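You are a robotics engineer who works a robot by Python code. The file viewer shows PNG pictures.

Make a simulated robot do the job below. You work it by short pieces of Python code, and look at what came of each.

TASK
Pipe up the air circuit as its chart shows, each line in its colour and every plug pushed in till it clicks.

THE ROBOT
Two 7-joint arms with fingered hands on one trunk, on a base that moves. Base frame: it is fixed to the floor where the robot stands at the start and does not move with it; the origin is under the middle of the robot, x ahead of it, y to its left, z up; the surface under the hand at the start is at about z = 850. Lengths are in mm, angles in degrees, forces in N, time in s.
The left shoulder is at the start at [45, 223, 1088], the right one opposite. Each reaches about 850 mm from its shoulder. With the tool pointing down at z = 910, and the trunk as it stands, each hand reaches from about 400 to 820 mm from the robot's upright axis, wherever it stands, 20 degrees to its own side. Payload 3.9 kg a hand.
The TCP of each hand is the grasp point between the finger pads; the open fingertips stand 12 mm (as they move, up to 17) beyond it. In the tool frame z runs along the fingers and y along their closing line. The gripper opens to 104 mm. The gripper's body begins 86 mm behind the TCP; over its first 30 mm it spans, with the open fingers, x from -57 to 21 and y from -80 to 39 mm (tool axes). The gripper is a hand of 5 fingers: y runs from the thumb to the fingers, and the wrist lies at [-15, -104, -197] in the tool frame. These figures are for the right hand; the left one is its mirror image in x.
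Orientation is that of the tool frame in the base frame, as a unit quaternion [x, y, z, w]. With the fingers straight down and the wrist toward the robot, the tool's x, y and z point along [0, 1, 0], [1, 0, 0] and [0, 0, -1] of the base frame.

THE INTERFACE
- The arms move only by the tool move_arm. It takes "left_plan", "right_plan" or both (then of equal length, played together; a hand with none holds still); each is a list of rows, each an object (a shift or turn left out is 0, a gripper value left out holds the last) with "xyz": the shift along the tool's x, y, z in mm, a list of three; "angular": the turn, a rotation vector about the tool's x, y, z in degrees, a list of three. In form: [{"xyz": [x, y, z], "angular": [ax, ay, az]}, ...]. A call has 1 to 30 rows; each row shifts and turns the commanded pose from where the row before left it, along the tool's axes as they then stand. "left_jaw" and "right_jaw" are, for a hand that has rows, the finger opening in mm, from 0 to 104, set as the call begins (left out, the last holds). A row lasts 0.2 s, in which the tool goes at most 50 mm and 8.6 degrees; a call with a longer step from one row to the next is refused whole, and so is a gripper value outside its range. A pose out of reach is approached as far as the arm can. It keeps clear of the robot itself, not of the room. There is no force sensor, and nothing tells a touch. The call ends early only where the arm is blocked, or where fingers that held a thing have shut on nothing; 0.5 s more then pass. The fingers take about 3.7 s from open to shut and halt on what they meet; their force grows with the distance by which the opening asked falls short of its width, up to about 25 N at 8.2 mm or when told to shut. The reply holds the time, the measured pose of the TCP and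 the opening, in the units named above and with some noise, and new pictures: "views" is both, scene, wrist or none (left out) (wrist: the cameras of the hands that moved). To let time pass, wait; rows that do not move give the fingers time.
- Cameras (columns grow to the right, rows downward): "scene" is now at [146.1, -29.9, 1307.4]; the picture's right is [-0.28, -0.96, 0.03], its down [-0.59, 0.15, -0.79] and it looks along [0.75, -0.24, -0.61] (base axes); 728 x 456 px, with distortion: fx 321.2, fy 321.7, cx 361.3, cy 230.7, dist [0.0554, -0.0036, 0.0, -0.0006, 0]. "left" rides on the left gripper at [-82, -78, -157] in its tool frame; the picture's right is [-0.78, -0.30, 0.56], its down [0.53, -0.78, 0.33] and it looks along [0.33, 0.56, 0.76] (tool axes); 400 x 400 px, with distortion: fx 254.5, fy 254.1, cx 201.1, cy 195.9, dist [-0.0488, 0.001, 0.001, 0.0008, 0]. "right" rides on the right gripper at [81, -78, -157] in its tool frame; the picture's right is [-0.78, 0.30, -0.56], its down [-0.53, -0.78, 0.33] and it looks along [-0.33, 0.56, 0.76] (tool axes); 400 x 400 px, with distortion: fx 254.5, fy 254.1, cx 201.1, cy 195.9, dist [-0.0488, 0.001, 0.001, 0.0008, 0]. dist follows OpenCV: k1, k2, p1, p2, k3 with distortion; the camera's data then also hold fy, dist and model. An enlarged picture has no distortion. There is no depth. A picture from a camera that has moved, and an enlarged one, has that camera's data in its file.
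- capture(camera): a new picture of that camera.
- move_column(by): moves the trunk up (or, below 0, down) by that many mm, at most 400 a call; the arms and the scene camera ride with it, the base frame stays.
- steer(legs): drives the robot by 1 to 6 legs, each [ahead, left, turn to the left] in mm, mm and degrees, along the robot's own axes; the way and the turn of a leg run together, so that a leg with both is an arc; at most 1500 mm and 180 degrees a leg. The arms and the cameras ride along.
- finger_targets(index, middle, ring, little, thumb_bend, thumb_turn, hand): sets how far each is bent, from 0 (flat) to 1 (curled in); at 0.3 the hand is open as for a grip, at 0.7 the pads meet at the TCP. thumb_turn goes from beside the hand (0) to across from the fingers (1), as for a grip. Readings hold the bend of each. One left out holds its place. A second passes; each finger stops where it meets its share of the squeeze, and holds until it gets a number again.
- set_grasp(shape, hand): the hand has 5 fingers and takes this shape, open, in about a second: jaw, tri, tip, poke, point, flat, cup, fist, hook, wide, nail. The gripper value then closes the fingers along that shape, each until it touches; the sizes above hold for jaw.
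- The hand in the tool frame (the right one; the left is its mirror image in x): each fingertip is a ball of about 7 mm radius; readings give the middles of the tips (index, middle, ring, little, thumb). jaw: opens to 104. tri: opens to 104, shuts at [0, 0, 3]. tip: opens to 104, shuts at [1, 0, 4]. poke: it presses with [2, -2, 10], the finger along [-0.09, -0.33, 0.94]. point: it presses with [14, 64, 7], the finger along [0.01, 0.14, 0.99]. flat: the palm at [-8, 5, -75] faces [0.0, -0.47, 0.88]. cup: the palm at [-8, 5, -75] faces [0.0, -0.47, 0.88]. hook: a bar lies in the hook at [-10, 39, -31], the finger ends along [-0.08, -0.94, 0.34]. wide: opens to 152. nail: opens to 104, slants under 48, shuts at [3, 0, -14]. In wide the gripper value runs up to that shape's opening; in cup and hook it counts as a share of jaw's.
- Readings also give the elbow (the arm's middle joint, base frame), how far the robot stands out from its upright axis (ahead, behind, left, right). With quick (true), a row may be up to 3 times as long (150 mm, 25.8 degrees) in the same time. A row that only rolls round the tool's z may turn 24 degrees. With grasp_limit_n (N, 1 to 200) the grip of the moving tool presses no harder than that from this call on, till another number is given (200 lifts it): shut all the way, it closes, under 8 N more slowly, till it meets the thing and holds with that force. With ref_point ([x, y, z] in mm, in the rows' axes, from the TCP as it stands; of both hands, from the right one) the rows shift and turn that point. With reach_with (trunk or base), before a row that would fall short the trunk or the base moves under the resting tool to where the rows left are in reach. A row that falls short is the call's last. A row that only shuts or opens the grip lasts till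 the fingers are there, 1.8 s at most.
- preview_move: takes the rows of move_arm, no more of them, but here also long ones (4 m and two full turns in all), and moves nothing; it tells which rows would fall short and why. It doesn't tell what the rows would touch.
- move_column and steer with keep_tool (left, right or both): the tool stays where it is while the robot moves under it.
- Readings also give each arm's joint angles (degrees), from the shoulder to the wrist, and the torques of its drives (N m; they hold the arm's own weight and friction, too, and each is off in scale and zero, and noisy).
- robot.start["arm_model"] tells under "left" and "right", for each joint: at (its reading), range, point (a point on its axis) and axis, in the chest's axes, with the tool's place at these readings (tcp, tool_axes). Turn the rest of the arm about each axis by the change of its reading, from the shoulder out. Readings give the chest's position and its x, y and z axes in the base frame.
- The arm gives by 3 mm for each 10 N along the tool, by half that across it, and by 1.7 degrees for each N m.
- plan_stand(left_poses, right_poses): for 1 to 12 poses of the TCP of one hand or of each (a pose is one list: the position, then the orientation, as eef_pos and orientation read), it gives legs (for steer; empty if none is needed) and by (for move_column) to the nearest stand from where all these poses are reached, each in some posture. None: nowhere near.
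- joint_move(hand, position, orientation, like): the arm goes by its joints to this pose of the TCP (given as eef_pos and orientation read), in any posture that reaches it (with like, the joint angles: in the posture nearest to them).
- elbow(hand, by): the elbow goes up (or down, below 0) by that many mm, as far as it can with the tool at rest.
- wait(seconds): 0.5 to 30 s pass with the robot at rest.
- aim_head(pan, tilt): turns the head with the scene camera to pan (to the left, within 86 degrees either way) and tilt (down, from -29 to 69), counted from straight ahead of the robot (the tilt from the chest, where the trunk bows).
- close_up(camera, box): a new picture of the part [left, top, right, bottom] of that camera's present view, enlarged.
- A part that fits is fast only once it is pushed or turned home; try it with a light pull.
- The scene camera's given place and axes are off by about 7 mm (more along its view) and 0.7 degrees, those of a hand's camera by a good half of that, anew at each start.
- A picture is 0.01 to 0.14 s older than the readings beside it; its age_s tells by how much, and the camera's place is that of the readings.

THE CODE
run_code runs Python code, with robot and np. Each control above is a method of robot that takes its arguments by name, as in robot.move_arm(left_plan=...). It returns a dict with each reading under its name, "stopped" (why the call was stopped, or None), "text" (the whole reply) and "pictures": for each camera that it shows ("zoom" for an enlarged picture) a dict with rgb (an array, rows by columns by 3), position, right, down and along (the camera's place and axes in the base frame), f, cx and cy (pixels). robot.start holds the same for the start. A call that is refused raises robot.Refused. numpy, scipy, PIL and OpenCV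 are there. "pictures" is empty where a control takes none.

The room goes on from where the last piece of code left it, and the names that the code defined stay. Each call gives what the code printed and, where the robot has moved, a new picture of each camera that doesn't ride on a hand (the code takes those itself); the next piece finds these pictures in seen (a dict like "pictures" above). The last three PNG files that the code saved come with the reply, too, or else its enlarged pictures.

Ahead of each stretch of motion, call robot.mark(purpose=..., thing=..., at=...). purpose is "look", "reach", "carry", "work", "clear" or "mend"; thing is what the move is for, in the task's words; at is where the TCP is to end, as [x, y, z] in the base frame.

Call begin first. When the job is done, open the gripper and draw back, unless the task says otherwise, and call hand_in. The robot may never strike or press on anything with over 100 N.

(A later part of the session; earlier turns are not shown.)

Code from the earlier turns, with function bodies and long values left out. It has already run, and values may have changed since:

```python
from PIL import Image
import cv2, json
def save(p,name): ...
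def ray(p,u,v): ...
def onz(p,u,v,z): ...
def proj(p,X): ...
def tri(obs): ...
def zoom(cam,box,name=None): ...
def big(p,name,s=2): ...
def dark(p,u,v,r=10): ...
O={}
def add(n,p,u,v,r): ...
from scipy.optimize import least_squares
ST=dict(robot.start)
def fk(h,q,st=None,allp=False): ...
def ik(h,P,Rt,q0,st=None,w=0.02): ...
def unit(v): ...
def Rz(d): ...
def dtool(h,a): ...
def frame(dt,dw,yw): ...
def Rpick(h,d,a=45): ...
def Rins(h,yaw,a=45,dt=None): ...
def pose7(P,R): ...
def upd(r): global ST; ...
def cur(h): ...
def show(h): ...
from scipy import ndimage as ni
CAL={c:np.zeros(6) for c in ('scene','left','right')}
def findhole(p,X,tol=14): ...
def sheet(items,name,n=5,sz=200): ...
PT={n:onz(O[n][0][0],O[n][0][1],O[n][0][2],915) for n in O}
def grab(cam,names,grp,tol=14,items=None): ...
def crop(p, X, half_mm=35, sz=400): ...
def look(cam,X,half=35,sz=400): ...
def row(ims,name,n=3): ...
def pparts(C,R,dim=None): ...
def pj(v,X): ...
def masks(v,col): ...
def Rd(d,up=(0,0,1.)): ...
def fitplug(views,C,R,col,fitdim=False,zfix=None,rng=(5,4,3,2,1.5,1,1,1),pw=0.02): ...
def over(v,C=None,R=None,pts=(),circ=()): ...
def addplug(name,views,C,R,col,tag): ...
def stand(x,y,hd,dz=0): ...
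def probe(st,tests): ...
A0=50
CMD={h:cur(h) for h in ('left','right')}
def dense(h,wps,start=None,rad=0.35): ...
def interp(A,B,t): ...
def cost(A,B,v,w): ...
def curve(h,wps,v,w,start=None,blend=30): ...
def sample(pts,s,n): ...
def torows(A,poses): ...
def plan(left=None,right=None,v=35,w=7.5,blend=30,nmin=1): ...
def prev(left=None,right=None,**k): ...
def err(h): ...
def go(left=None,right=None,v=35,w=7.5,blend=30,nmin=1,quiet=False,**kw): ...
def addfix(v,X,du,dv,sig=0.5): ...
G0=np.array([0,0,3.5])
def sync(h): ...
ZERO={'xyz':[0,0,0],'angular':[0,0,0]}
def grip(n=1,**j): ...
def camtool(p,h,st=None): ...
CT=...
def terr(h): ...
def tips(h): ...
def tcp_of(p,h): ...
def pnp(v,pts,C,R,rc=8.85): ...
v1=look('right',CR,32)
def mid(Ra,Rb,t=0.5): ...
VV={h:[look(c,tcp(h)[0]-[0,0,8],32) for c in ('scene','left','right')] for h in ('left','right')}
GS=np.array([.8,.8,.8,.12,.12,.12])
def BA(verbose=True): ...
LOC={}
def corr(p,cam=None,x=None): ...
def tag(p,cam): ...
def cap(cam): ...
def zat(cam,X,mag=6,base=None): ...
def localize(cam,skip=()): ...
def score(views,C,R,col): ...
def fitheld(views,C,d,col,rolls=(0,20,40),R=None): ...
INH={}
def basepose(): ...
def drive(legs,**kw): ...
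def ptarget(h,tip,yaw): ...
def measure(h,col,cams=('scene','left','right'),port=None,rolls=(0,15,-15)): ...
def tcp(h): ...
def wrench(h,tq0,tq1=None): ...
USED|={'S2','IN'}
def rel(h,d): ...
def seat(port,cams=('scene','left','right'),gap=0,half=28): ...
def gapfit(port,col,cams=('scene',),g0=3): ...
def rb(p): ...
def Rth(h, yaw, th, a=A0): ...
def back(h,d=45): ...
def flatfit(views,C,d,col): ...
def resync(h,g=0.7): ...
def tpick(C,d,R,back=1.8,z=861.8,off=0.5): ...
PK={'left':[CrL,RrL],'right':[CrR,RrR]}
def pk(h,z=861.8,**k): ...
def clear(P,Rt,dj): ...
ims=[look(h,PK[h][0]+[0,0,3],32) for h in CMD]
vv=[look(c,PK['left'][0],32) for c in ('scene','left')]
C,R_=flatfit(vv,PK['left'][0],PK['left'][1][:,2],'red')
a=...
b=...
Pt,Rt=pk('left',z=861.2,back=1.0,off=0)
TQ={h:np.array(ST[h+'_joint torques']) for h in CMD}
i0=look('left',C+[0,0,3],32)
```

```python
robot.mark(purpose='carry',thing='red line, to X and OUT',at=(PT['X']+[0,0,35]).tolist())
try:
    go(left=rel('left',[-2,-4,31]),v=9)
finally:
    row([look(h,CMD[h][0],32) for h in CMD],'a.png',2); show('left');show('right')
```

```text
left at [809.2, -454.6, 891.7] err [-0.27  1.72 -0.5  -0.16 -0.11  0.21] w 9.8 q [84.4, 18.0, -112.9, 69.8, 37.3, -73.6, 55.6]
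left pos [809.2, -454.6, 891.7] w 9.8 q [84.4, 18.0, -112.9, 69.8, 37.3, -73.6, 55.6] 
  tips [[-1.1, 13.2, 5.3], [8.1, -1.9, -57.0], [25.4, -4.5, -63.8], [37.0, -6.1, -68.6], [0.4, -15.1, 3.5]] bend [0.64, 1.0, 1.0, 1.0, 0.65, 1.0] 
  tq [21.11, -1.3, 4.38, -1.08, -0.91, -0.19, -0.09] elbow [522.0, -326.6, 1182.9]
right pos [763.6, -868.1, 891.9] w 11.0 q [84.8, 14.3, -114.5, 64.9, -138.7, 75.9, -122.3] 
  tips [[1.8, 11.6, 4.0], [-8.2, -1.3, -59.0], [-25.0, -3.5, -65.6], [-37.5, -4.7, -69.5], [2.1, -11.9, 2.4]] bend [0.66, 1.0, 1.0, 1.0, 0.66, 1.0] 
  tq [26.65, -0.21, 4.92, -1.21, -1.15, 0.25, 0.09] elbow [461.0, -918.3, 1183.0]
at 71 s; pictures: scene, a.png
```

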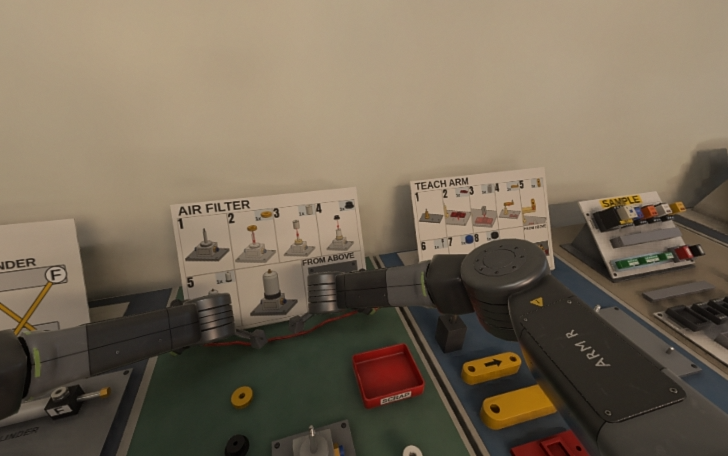

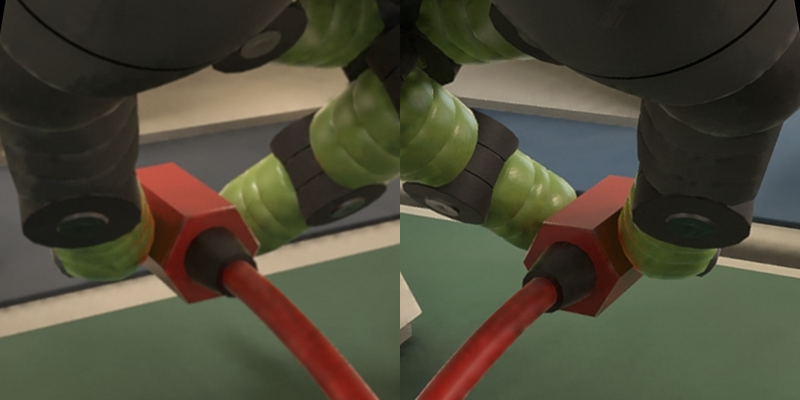

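```python
ts=[('left','X',PT['X']+[0,0,15],Rins('left',-6,A0)),('right','OUT',PT['OUT']+[0,0,15],Rins('right',0,A0)),('right','R',PT['R']+[0,0,15],Rins('right',-6,A0)),('left','A',PT['A']+[0,0,15],Rins('left',30,A0))]
probe(stand(160,-70,-6),ts)
wl=[(rb([560,160,965]),Rth('left',-6,45)),(rb([442,97,1000]),Rins('left',-6,A0))]; wr=[(rb([570,-180,965]),Rth('right',-6,45)),(rb([490,-100,1000]),Rins('right',-6,A0))]
r=prev(left=wl,right=wr); assert 'every row' in r['text']
go(left=wl,right=wr,w=6)
row([look(c,CMD[h][0]-[0,0,8],32) for h in CMD for c in CAL],'a.png')
```

```text
left X [ 35.  31. -49. 103.  41. -43.  69.] 0.0 [388. 288. 989.]
   right OUT [  52.    9.  -51.   62. -117.   38. -141.] 0.0 [ 412. -357. 1029.]
   right R [  47.   23.  -47.   73. -116.   39. -138.] 0.0 [ 375. -430. 1021.]
   left A [ 36.   2. -64.  96. -16. -77. 122.] 0.0 [397. 124. 959.]
14 every row is in reach
left fingertips at the last pose, as now bent (base frame): [[625.0, -550.0, 997.0], [615.0, -495.0, 1030.0], [615.0, -479.0, 1022.0], [614.0, -467.0, 1016.0], [597.0, -545.0, 998.0]]
right fingertips at the last pose, as now bent (base frame): [[652.0, -742.0, 998.0], [632.0, -795.0, 1031.0], [628.0, -811.0, 1023.0], [626.0, -821.0, 1016.0], [628.0, -741.0, 1000.0]]
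left at [611.3, -543.5, 999.9] err [-1.5   0.62 -0.1  -0.18  0.14 -0.05] w 9.8 q [67.4, 63.4, -84.9, 121.9, 45.6, -26.5, 95.4]
right at [639.1, -745.0, 1000.1] err [-0.5   0.1   0.1   0.03 -0.21 -0.27] w 11.1 q [70.7, 57.6, -85.7, 111.5, -123.8, 24.5, -94.6]
at 75 s; pictures: scene, a.png
```

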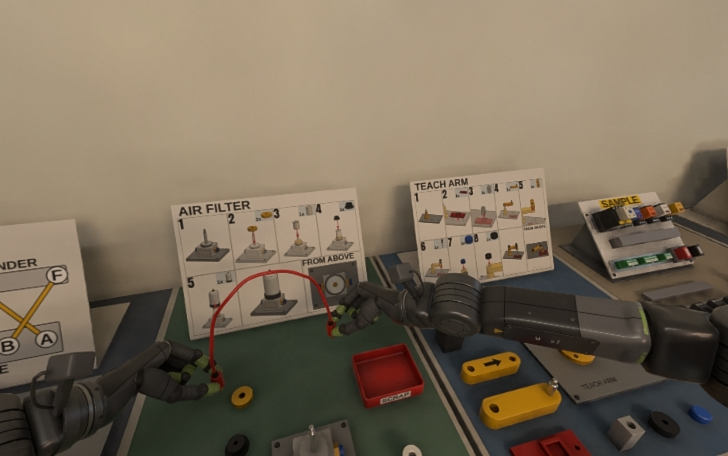

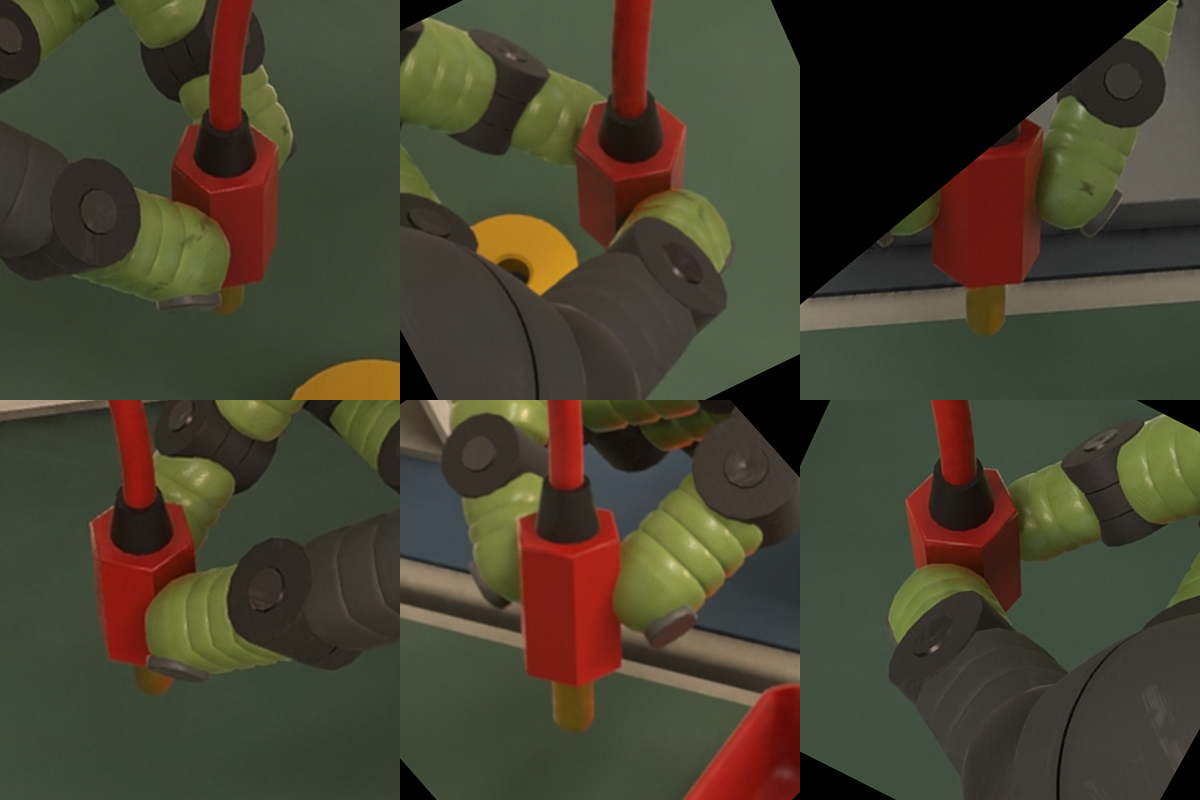

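```python
def toolview(p,h,half=24,sz=400):
    q=dict(p); q.pop('loc',None); Rt=Rins(h,0,A0); R=Rt@CT[h][1]; q['position']=Rt@CT[h][0]; q['right'],q['down'],q['along']=R.T
    v=crop(q,Rt@G0+[0,0,5],half,sz); return v
def tv(h): return toolview(look(h,CMD[h][0],32)['src'],h)
def grid(v):
    im=v['rgb'].copy(); im[::50,:]=im[::50,:]//2+100; im[:,::50]=im[:,::50]//2+100; return im
TV0=tv('right')
row([grid(toolview(ims[1]['src'],'right')),grid(TV0),grid(toolview(VV['right'][2]['src'],'right')),grid(toolview(ims[0]['src'],'left')),grid(tv('left')),grid(toolview(VV['left'][1]['src'],'left'))],'a.png')
def first(h,col,cams=('scene','left','right')):
    p,R=CMD[h]; C=p+R@[0,0,5]; vs=[look(c,C-[0,0,5],32) for c in cams]; C,R_=fitheld(vs,C,R@dtool(h,A0),col,rolls=(0,15,30,45))
    INH[h]=(R.T@(C-p),R.T@R_); print(h,'in hand',INH[h][0],INH[h][1][:,2],'roll',np.degrees(np.arctan2(INH[h][1][1,1],INH[h][1][1,0]))%60); return [over(v,C,R_) for v in vs]
row(first('left','red')+first('right','red'),'b.png')
```

```text
held C [ 609.82 -548.64  995.7 ] d [-0.021, 0.002, -1.0] tilt 1.2 tip [ 609.3  -548.59  970.76] scores [332, 330, 343, 335]
left in hand [ 0.2  -2.5   6.44] [ 0.77 -0.02  0.64] roll 4.231309181497082
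held C [ 641.48 -736.88  996.93] d [-0.004, -0.043, -0.999] tilt 2.5 tip [ 641.38 -737.96  972.  ] scores [561, 561, 566, 576]
right in hand [3.03 1.01 8.39] [-0.79  0.    0.61] roll 59.57817548504401
at 75 s; pictures: a.png, b.png
```

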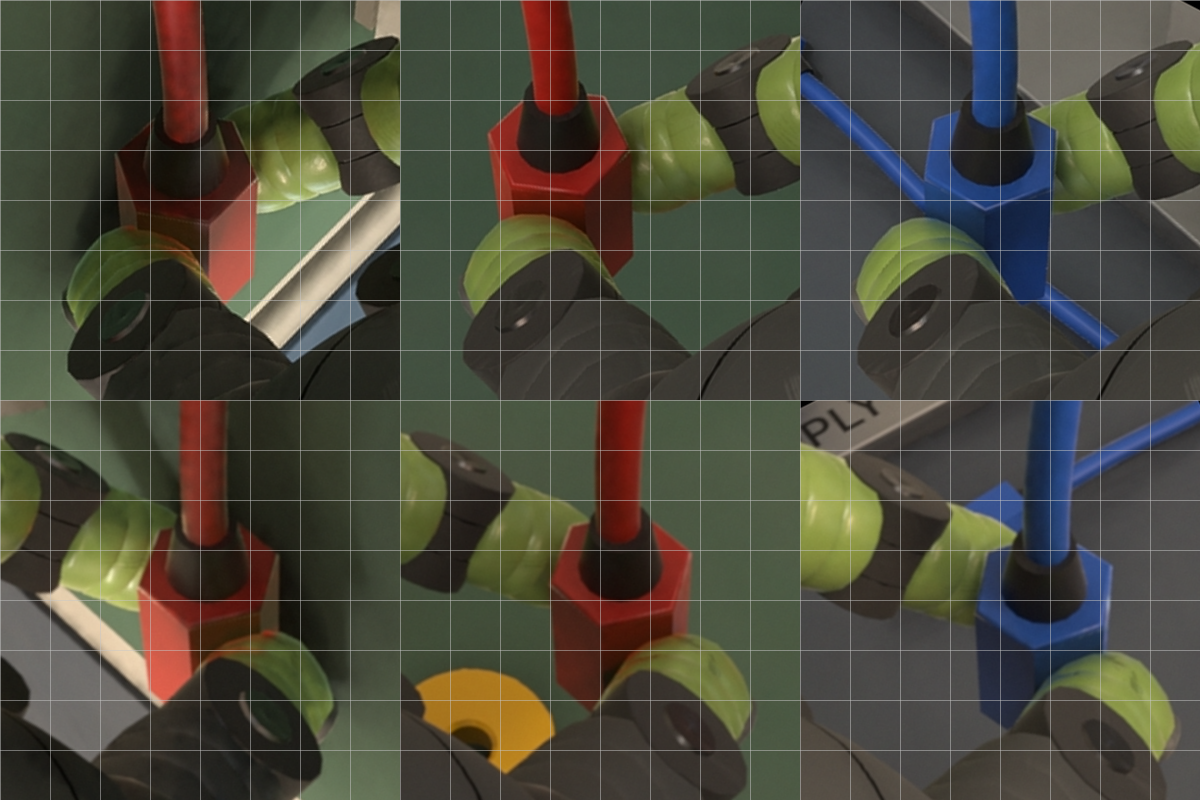

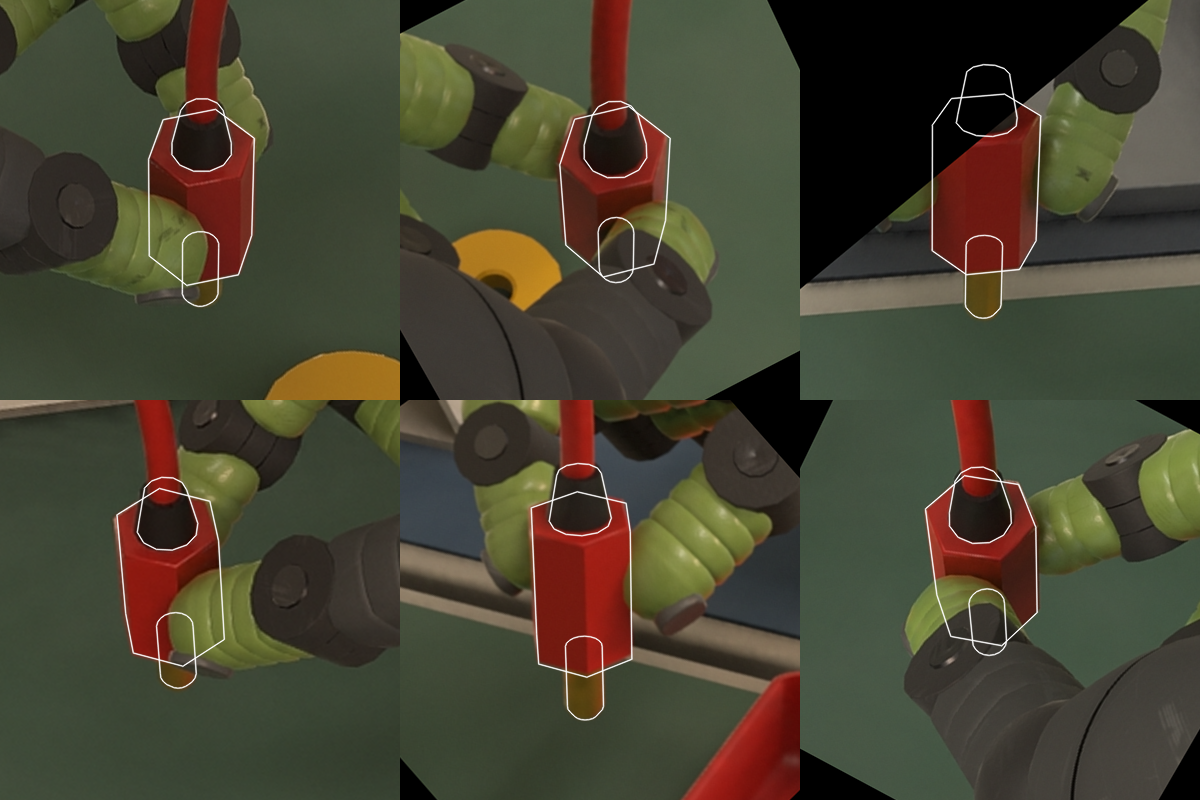

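```python
upd(robot.move_arm(right_plan=[ZERO]*3,grasp_limit_n=12)); show('right')
TV1=tv('right'); row([grid(TV0),grid(TV1)],'a.png')
```

```text
right pos [639.0, -745.0, 999.8] w 9.2 q [70.7, 57.7, -85.7, 111.5, -123.8, 24.5, -94.7] 
  tips [[0.9, 12.1, 3.8], [-8.2, -1.3, -59.0], [-25.0, -3.5, -65.6], [-37.5, -4.7, -69.5], [1.1, -11.3, 2.3]] bend [0.65, 1.0, 1.0, 1.0, 0.66, 1.0] 
  tq [18.28, 1.62, 7.35, 1.64, -0.24, -0.84, -0.05] elbow [302.9, -1102.2, 1163.2]
at 76 s; pictures: scene, a.png
```

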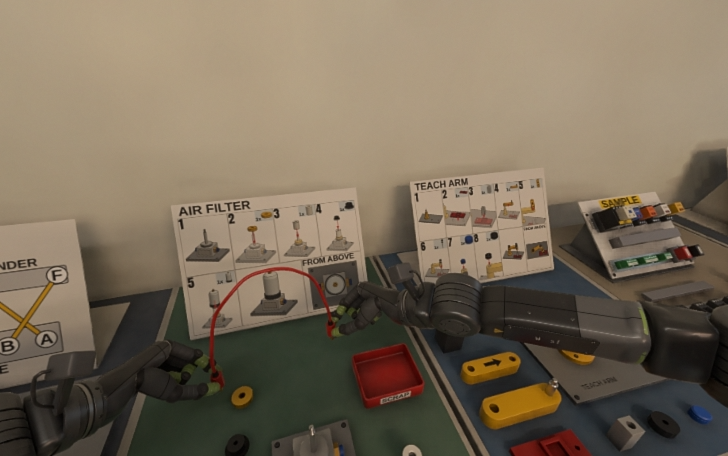

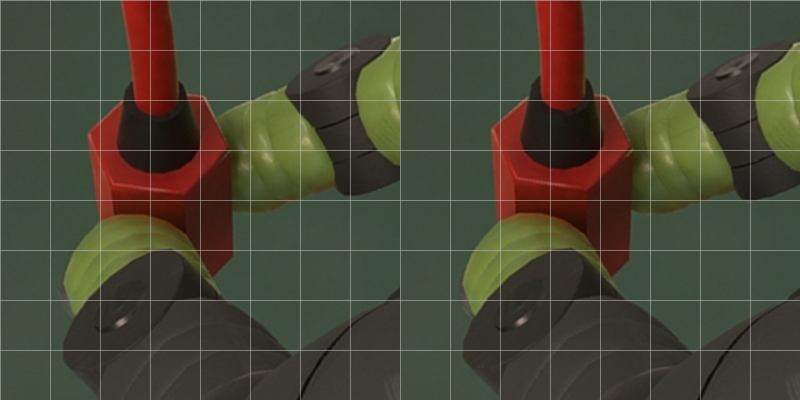

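```python
drive([[-58,520,0]])
def localize(cam,skip=()):
    LOC.pop(cam,None); b=cap(cam); ob=[]
    for n in O:
        if n in USED or n in skip: continue
        p=zat(cam,PT[n],base=b)
        if p is None: continue
        try: u,v,a,d=findhole(p,PT[n],5.5)
        except Exception: continue
        if 0.45<a<1.6 and d<-0.21 and np.isfinite(u): ob.append((n,p,u,v))
    def rs(x,ob): return np.array([(proj(corr(p,x=CAL[cam]+x),PT[n])-[u,v])/p['f']*((PT[n]-p['position'])@p['along']) for n,p,u,v in ob])
    def sol(ob): return least_squares(lambda x:np.r_[rs(x,ob).ravel()/0.1,x/GS/1.2],np.zeros(6))
    while ob:
        s=sol(ob)
        if 2*s.cost<9+1.2*len(ob): break
        if len(ob)==1: ob=[]; break
        ob.pop(int(np.argmin([sol(ob[:i]+ob[i+1:]).cost for i in range(len(ob))])))
    if not ob: print(cam,'not localized'); return False
    LOC[cam]=(b['position'],s.x); print(cam,[o[0] for o in ob],s.x,'chi2',round(2*s.cost,1)); return True
for c in CAL: localize(c)
for h in CMD: print(terr(h),err(h)); CMD[h]=tcp(h)
row(first('left','red')+first('right','red'),'a.png'); row([grid(TV1),grid(tv('right'))],'b.png'); row([cap('left'),cap('right')],'c.png')
```

```text
base [162.8, -69.3, -6.2]
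left [-1.26  1.54 -1.11 -0.05 -0.1   0.08]
right [ 0.42  1.14  0.91 -0.   -0.3  -0.22]
scene ['S1', 'OUT', 'P', 'R', 'X', 'B', 'A'] [-0.42 -0.03  0.05 -0.   -0.   -0.05] chi2 1.2
left ['OUT', 'R', 'F', 'X', 'B', 'A'] [ 0.08 -0.28  0.43 -0.01  0.11  0.05] chi2 1.6
right ['S1', 'OUT', 'P', 'R', 'X'] [-0.12  0.87  0.27 -0.03  0.15  0.02] chi2 2.5
[-1.02  0.79 -1.18 -0.09 -0.09 -0.03] [-1.99  0.8   0.3  -0.06 -0.23  0.03]
[-0.11  0.86  0.03 -0.11 -0.26 -0.33] [-0.83  1.13 -0.7  -0.01 -0.32 -0.31]
held C [608.97 -23.99 995.61] d [0.006, 0.014, -1.0] tilt 0.9 tip [609.12 -23.64 970.66] scores [359, 359, 328, 363]
left in hand [-0.39 -2.25  5.46] [0.78 0.   0.63] roll 12.234858328927757
held C [ 639.61 -212.19  996.26] d [-0.027, -0.045, -0.999] tilt 3.0 tip [ 638.94 -213.31  971.34] scores [534, 527, 527, 534]
right in hand [ 2.65 -0.4   9.  ] [-0.79 -0.03  0.61] roll 57.04834070403108
at 80 s; pictures: scene, a.png, b.png, c.png
```

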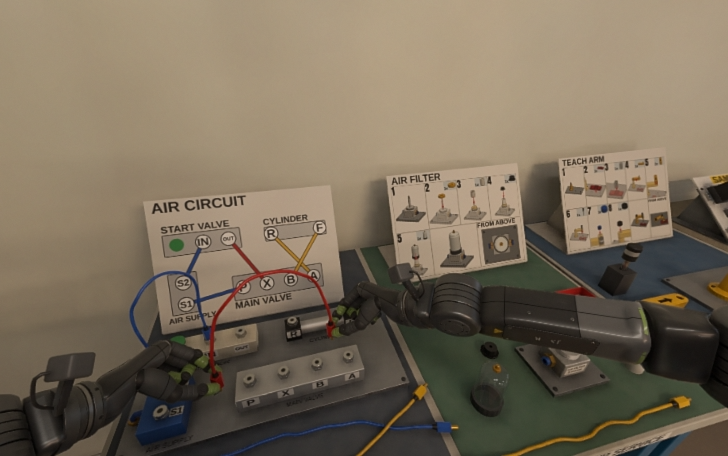

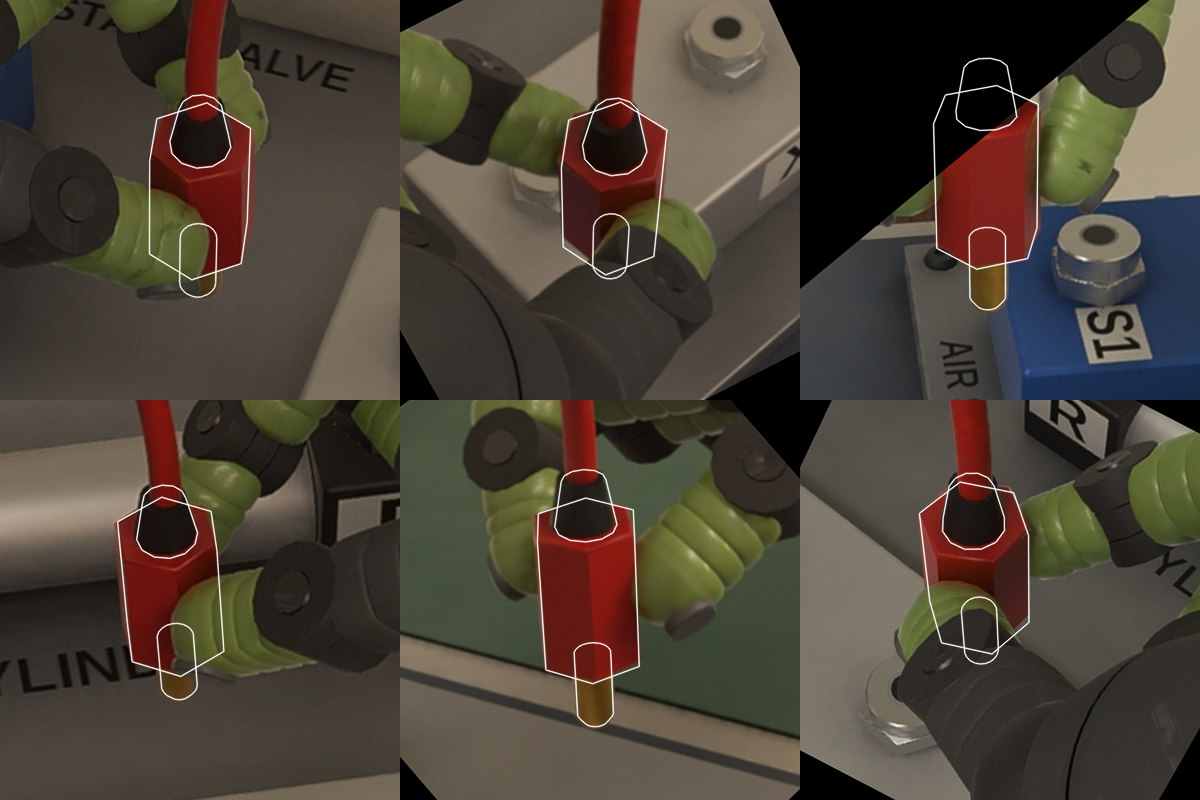

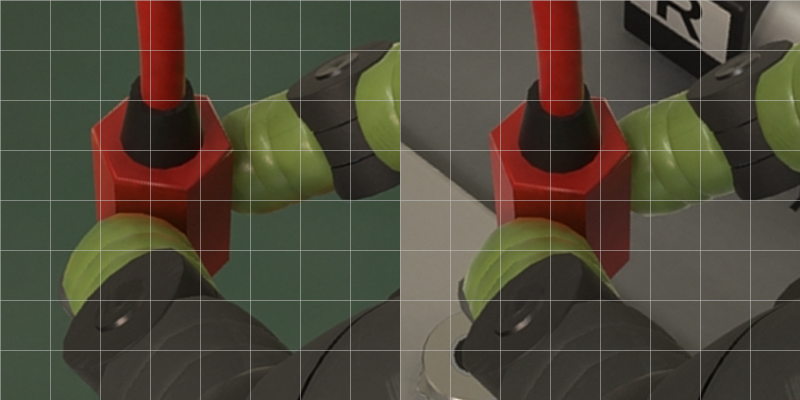

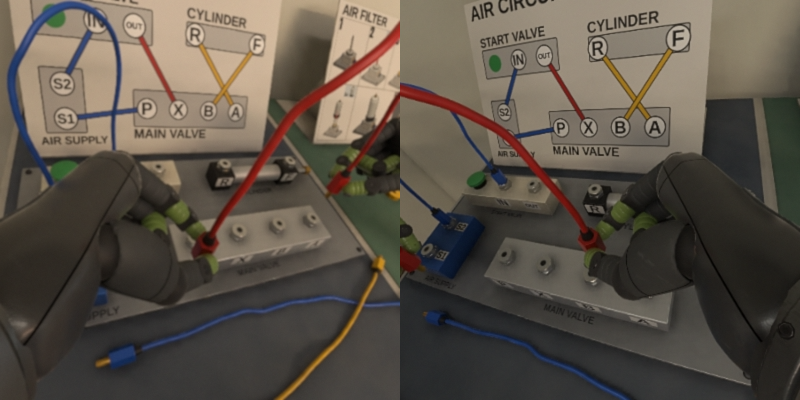

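```python
tr=ptarget('right',PT['OUT']+[0,0,7],-3)
robot.mark(purpose='carry',thing='red plug, to OUT',at=tr[0].tolist())
wr=[(tr[0]+[0,0,28],tr[1]),tr]
r=prev(right=wr+[(tr[0]-[0,0,34],tr[1])]); assert 'every row' in r['text']
go(right=wr,v=28)
for c in CAL: localize(c)
row(measure('right','red',port='OUT')+[grid(TV1),grid(tv('right'))],'a.png'); row([cap('left'),cap('right')],'b.png')
```

```text
9 every row is in reach
right fingertips at the last pose, as now bent (base frame): [[795.0, -59.0, 908.0], [776.0, -113.0, 938.0], [775.0, -128.0, 929.0], [773.0, -140.0, 922.0], [771.0, -59.0, 909.0]]
right at [782.3, -62.4, 943.0] err [-0.83 -0.58 -0.17  0.29  0.07 -0.15] w 0.0 q [73.2, 18.3, -93.4, 66.6, -105.9, 13.2, -111.3]
scene ['S1', 'OUT', 'P', 'R', 'X', 'B', 'A'] [-0.29  0.01  0.35 -0.01  0.01 -0.04] chi2 5.2
left ['OUT', 'R', 'F', 'X', 'B', 'A'] [ 0.15 -0.2   0.06 -0.03 -0.01 -0.02] chi2 1.2
right not localized
held C [787.16 -44.75 942.69] d [0.128, 0.661, -0.739] tilt 42.3 tip [790.36 -28.25 924.25] scores [147, 56, 176]
right in hand [10.03  3.12 14.05] [-0.18  0.07  0.98] ('tip-port', array([ 7.08, 24.8 , 16.4 ]))
at 86 s; pictures: scene, a.png, b.png
```

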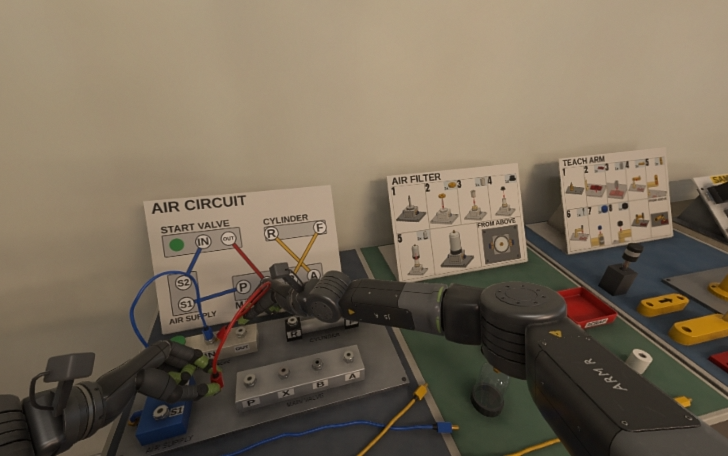

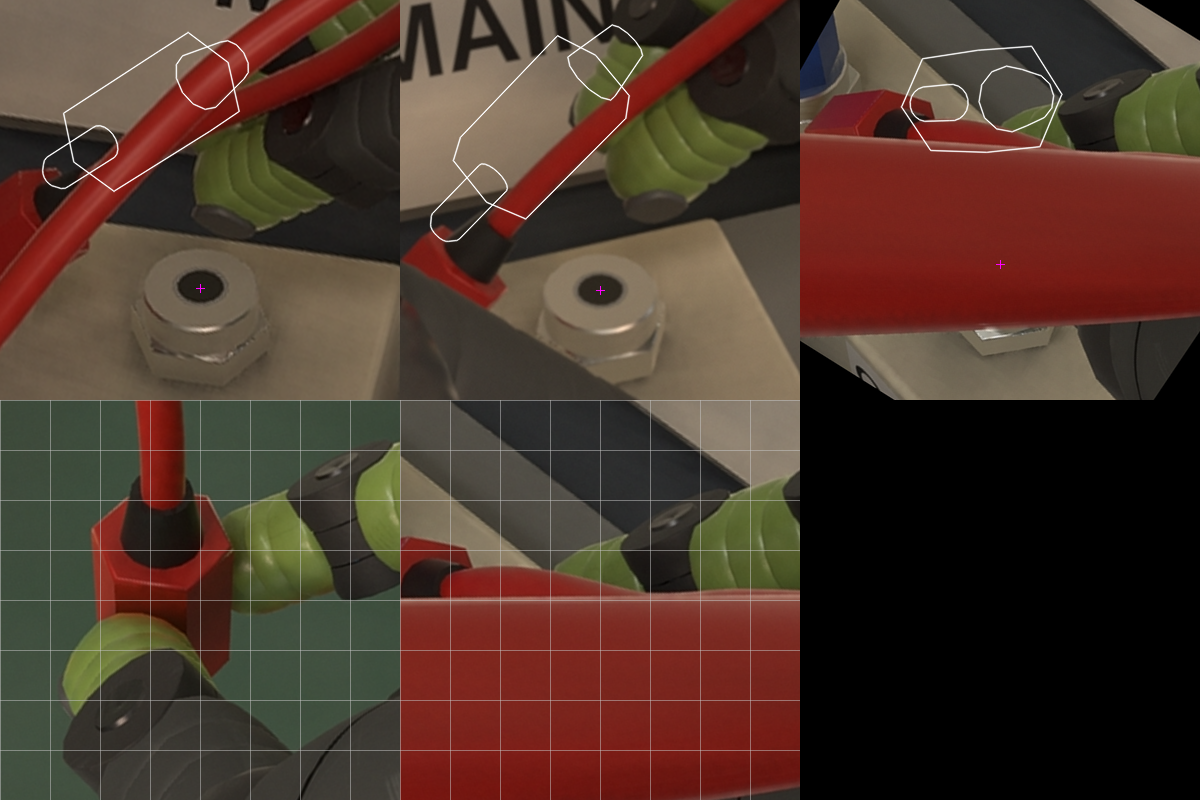

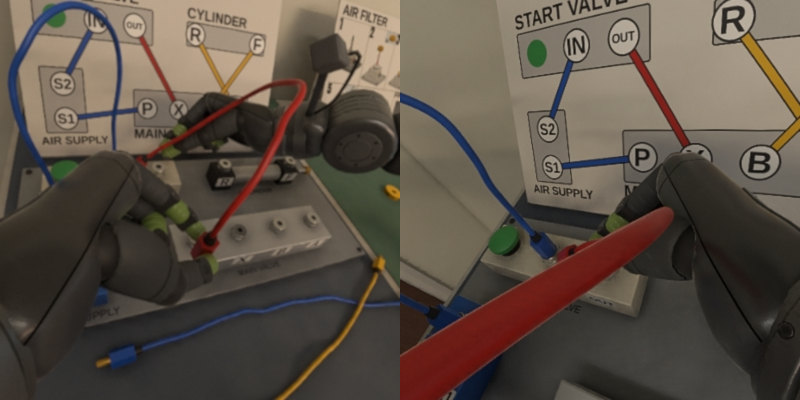

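```python
show('left')
row([grid(tv('left')),look('scene',PT['OUT']+[0,30,10],55),look('scene',CMD['left'][0],28)],'a.png')
sc=cap('scene'); lc=cap('left'); print('apex',tri([(corr(sc),269,283),(corr(lc),303,85)])); print('blue top',tri([(corr(sc),172,273),(corr(lc),72,5)]),tri([(corr(sc),132,315),(corr(lc),12,75)]))
zoom('scene',[120,240,400,415],'b.png');
```

```text
left pos [610.8, -19.6, 1000.5] w 10.8 q [67.2, 63.5, -84.6, 122.1, 44.8, -26.6, 95.7] 
  tips [[-0.9, 12.5, 4.3], [7.9, -2.9, -57.0], [25.7, -5.9, -62.6], [37.0, -6.1, -68.6], [0.0, -14.7, 2.8]] bend [0.65, 0.99, 1.0, 1.0, 0.64, 1.0] 
  tq [13.14, 1.71, 6.55, 1.86, -0.36, 1.05, -0.23] elbow [380.7, 414.8, 1161.8]
apex (array([ 685.08, -122.42, 1091.01]), [3.0, 3.0])
blue top (array([ 782.59,   33.14, 1091.28]), [6.9, 6.9]) (array([ 709.75,   78.3 , 1076.21]), [1.9, 1.9])
at 91 s; pictures: a.png, b.png
```

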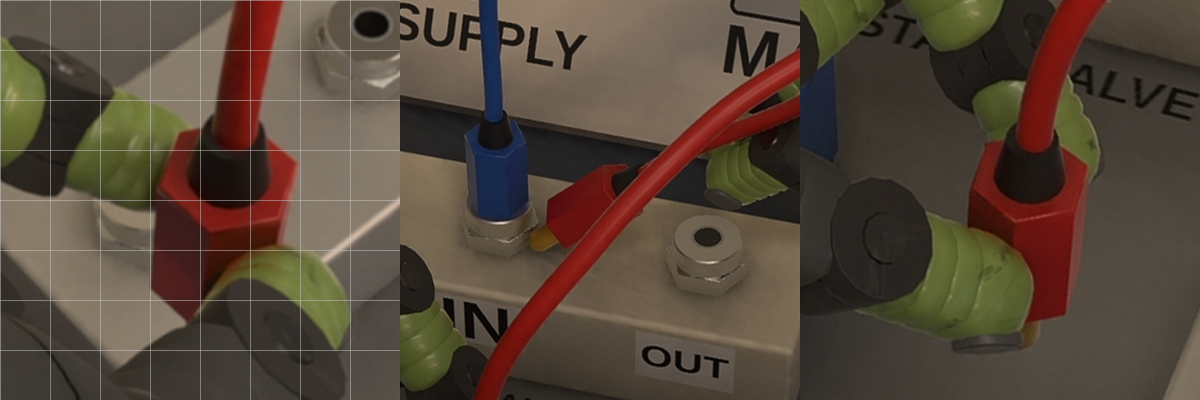

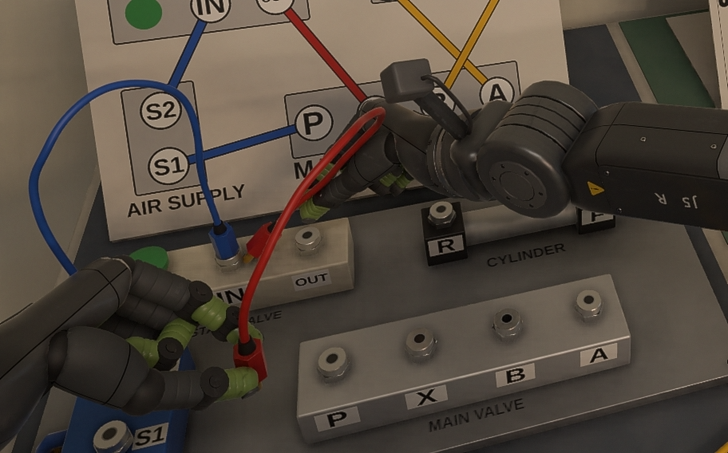

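```python
wl=[([612,0,1130],Rth('left',-6,78)),([625,25,1245],Rth('left',-6,60))]; wr=[([770,-150,965],CMD['right'][1]),([650,-255,990],Rins('right',-6,A0))]
r=prev(left=wl,right=wr); assert 'every row' in r['text']
robot.mark(purpose='mend',thing='loose plug of the red line',at=[625,25,1245])
go(left=wl,right=wr,v=18,right_jaw=44)
show('left')
row([cap('left'),cap('right'),grid(tv('left'))],'a.png')
```

```text
9 every row is in reach
left fingertips at the last pose, as now bent (base frame): [[635.0, 21.0, 1243.0], [623.0, 52.0, 1297.0], [623.0, 70.0, 1297.0], [624.0, 83.0, 1298.0], [609.0, 25.0, 1243.0]]
right fingertips at the last pose, as now bent (base frame): [[652.0, -251.0, 989.0], [642.0, -305.0, 1020.0], [639.0, -321.0, 1013.0], [635.0, -333.0, 1007.0], [645.0, -254.0, 984.0]]
STOPPED: stopped in row 15 (left hand): the held thing left the tool; the commanded pose is now the measured one
time: 98.2
left_eef_pos: [625.3, 22.7, 1245.0]
left_orientation: [0.732, 0.658, -0.13, 0.116]
left_gripper_width: 0.1
left_shape: tip
left_bend: [0.69, 0.93, 0.95, 0.96, 0.7, 1.0]
left_fingertips: [[-1.0, 4.6, 3.8], [8.9, -3.6, -48.1], [24.7, -7.2, -55.1], [35.9, -8.1, -61.5], [-0.1, -6.6, 2.7]]
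left_joint angles: [111.2, 52.7, -76.3, 112.1, 87.9, -79.8, 69.9]
left_joint torques: [14.92, -3.08, 5.5, -2.23, -0.75, 0.76, -0.05]
left_elbow: [424.4, 376.0, 1303.0]
right_eef_pos: [650.4, -255.2, 989.7]
right_orientation: [0.672, 0.608, 0.313, -0.284]
right_gripper_width: 43.2
right_shape: tip
right_bend: [0.53, 0.93, 0.95, 0.96, 0.53, 1.0]
right_fingertips: [[0.3, 28.2, 3.7], [-7.9, -3.7, -47.8], [-24.7, -6.6, -54.6], [-36.0, -7.7, -61.8], [0.2, -29.9, 2.9]]
right_joint angles: [76.1, 59.7, -93.1, 106.0, -106.2, 18.0, -111.4]
right_joint torques: [19.02, 2.26, 7.04, 1.17, 0.04, -0.95, -0.06]
right_elbow: [295.0, -583.7, 1179.1]
left joints allow a turn about the tool's z of: [150.0, -140.0]
right joints allow a turn about the tool's z of: [360.0, 0.0]
trunk travel left (down, up): [-339.0, 52.0]
robot x, y, heading: [162.8, -69.2, -6.2]
stands out: [557.0, 342.0, 543.0, 565.0]
chest position: [136.9, -68.2, 1225.3]
chest axes: [[0.9939, -0.1099, -0.0124], [0.1099, 0.9939, 0.0001], [0.0123, -0.0014, 0.9999]]
head pan, tilt: [-16.6, 31.1]
stopped in row 15 (left hand): the held thing left the tool; the commanded pose is now the measured one
{'left': array([ 0.3 , -2.3 ,  0.  , -0.07,  0.08, -0.11]), 'right': array([ 0.4 , -0.2 , -0.3 ,  0.01,  0.06,  0.3 ])}
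Traceback (most recent call last):
  File "code58", line 5, in <module>
    go(left=wl,right=wr,v=18,right_jaw=44)
    ~~^^^^^^^^^^^^^^^^^^^^^^^^^^^^^^^^^^^^
  File "code16", line 48, in go
    raise RuntimeError('move fell short')
RuntimeError: move fell short
at 98 s; pictures: scene
```

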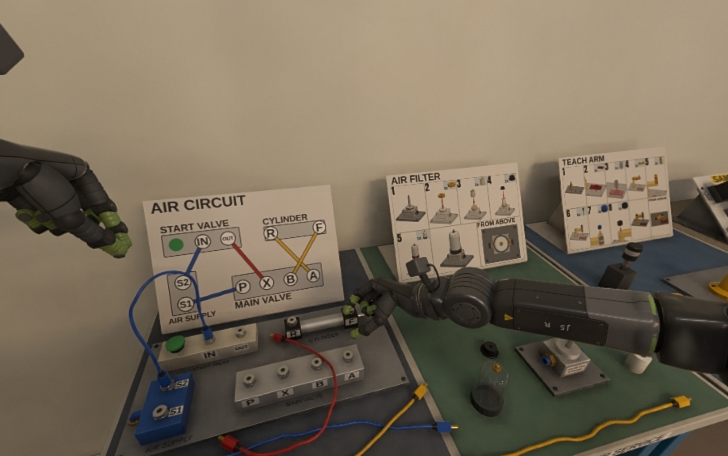

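```python
for c in CAL: localize(c)
for h in CMD: CMD[h]=tcp(h)
sc=corr(cap('scene')); ga=onz(sc,278,337,865); gb=onz(sc,229,444,859.5); print(ga,gb)
va=[look(c,ga,60) for c in CAL]; vb=[look(c,gb,60) for c in CAL]
blank=np.zeros((400,400,3),np.uint8)
row([blank if v is None else v for v in va+vb],'a.png'); 
Image.fromarray(np.hstack([cap('left')['rgb'],cap('right')['rgb']])).resize((1400,700),Image.BICUBIC).save('b.png')
zoom('scene',[130,270,430,456],'c.png');
```

```text
scene ['S1', 'OUT', 'P', 'R', 'X', 'B', 'A'] [-0.03 -0.14  0.29 -0.02 -0.01 -0.02] chi2 1.2
left ['S1', 'OUT', 'P', 'R', 'F', 'X', 'B', 'A'] [ 0.24 -0.24  0.33 -0.1  -0.02 -0.05] chi2 5.1
right ['S1', 'OUT', 'P', 'R', 'X', 'B'] [-0.27  0.68  0.93 -0.    0.16  0.04] chi2 4.5
[ 774.04 -125.67  865.  ] [589.14 -17.73 859.5 ]
at 100 s; pictures: a.png, b.png, c.png
```

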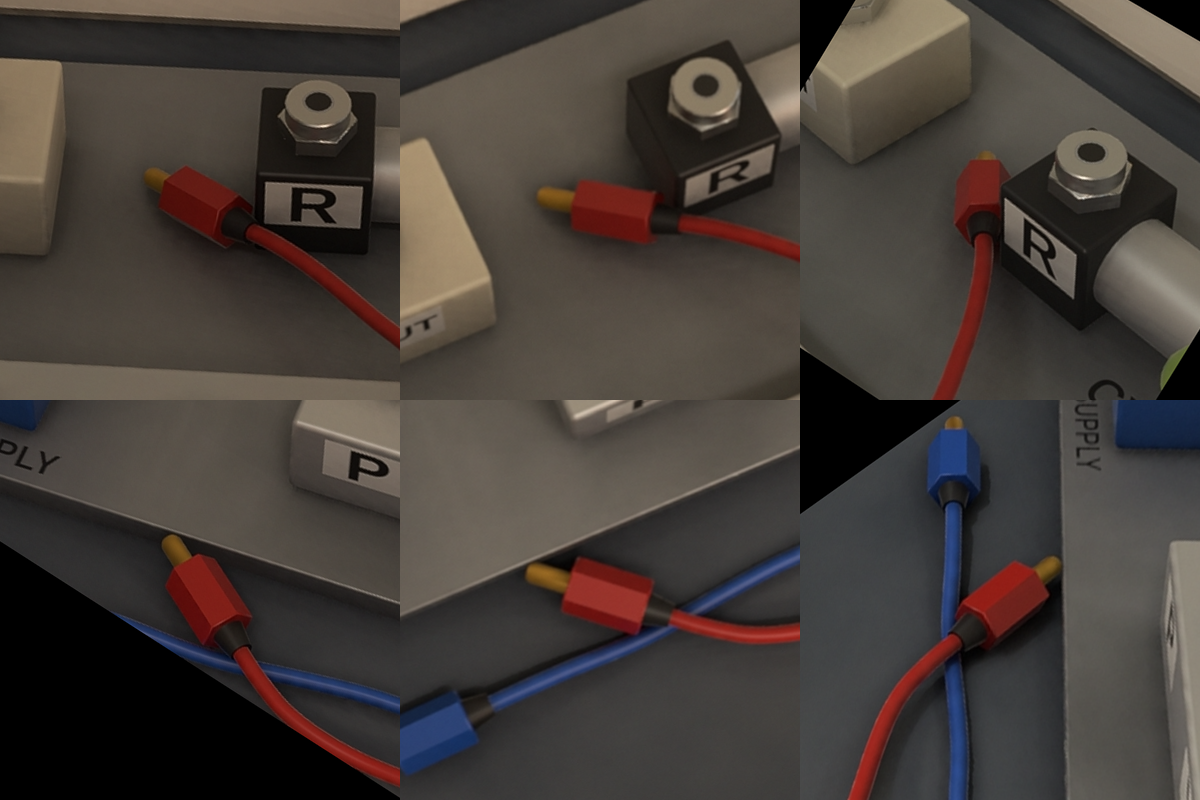

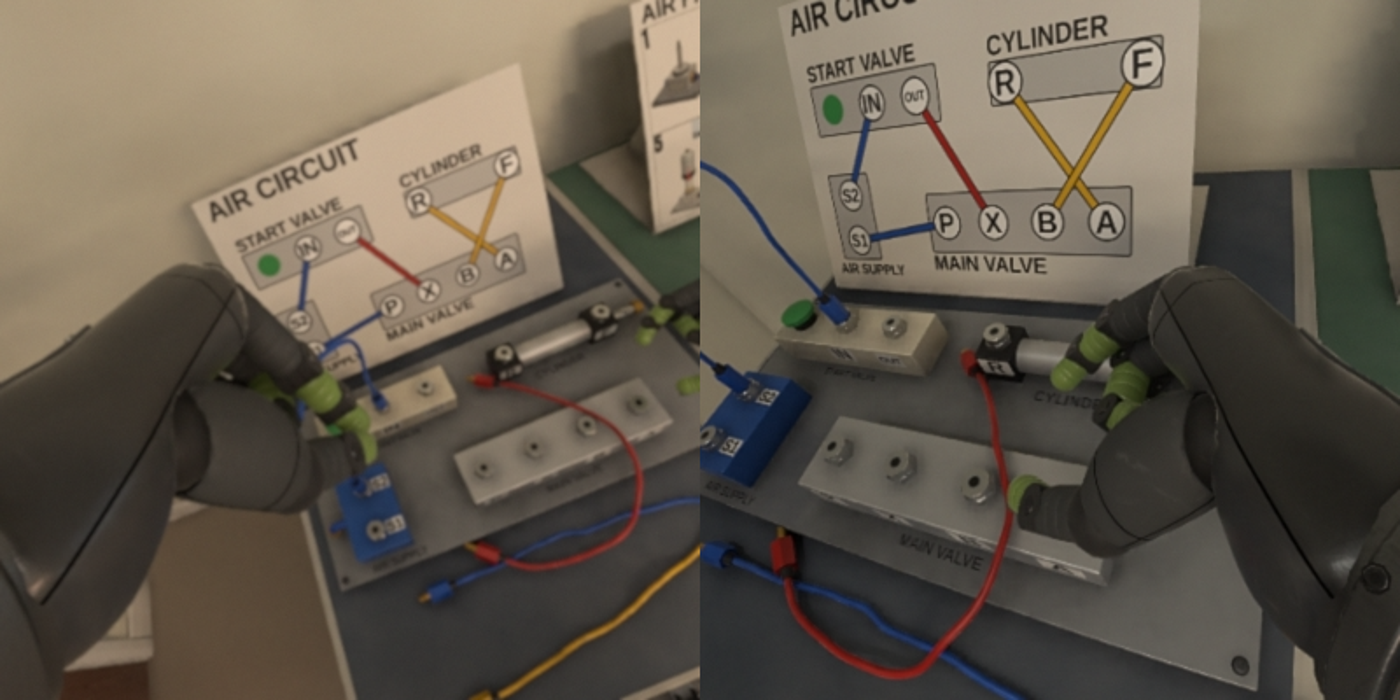

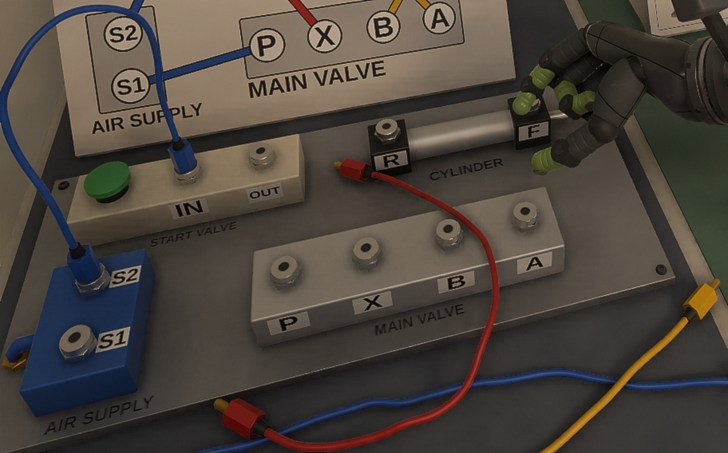

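```python
row([grid(toolview(v1['src'],'right')),grid(toolview(ims[1]['src'],'right')),grid(toolview(VV['right'][2]['src'],'right'))],'a.png')
from scipy.interpolate import CubicSpline
def trace(views,ctrl,col,n=120):
    Ds=[]
    for v in views:
        m=masks(v,col)[0]; Ds.append(cv2.GaussianBlur((ni.distance_transform_edt(~m)-ni.distance_transform_edt(m)).astype(np.float32),(0,0),1))
    ctrl=np.array(ctrl,float); t=np.linspace(0,1,len(ctrl)); tt=np.linspace(0,1,n)
    def f(x):
        P=CubicSpline(t,x.reshape(-1,3))(tt); r=[]
        for v,D in zip(views,Ds):
            q=pj(v,P); s=v['f']/((P-v['position'])@v['along']); r.append(np.maximum(ni.map_coordinates(D,[q[:,1],q[:,0]],order=1,mode='nearest')/s+2.7,0))
        return np.r_[np.concatenate(r),0.03*(x-ctrl.ravel()),2*np.diff(P,2,axis=0).ravel(),3*(x[:3]-ctrl[0]),3*(x[-3:]-ctrl[-1])]
    x=least_squares(f,ctrl.ravel(),loss='soft_l1',f_scale=2).x; x=least_squares(f,x,loss='cauchy',f_scale=1.5).x
    return CubicSpline(t,x.reshape(-1,3))(tt)
CA,RA=fitplug(va,ga,Rd([.45,.89,0]),'red'); CB,RB=fitplug(vb,gb,Rd([.65,.76,0]),'red')
vs=[look(c,[660,-130,880],150,700) for c in CAL]
ctrl=[CA-20*RA[:,2]]+[onz(sc,u,v,z) for u,v,z in [(305,346,880),(324,360,897),(333,385,895),(330,415,875),(312,438,860),(280,450,855),(255,452,857)]]+[CB-20*RB[:,2]]
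HP=trace(vs,ctrl,'red'); sL=np.r_[0,np.cumsum(np.linalg.norm(np.diff(HP,axis=0),axis=1))]
for i in range(0,120,7): print(round(sL[i]),HP[i])
row([over(v,pts=HP[::7]) for v in vs[:2]],'b.png')
row([look('scene',CMD['right'][0],45,600),look('scene',CMD['left'][0],35,600)],'c.png')
```

```text
fit C [ 765.99 -126.83  871.37] d [0.725, 0.646, -0.241] n [86, 97, 44] med 0.2 
fit C [589.26 -19.9  859.98] d [0.729, 0.684, -0.015] n [93, 101, 89] med 0.24 
0 [ 751.61 -140.05  876.23]
14 [ 740.95 -149.11  879.13]
42 [ 718.72 -164.52  886.25]
77 [ 690.04 -182.07  894.38]
111 [ 660.02 -197.54  900.33]
140 [ 633.25 -206.97  901.3 ]
164 [ 609.78 -208.31  897.98]
188 [ 587.54 -200.82  892.74]
213 [ 567.44 -187.45  886.56]
234 [ 552.49 -173.58  879.43]
253 [ 543.91 -159.05  872.21]
275 [ 541.06 -138.24  866.57]
302 [ 542.69 -111.05  863.18]
328 [546.81 -85.39 861.24]
348 [552.06 -66.43 860.1 ]
363 [558.37 -52.87 859.63]
376 [565.84 -42.67 859.73]
388 [574.55 -33.81 860.31]
at 100 s; pictures: a.png, b.png, c.png
```

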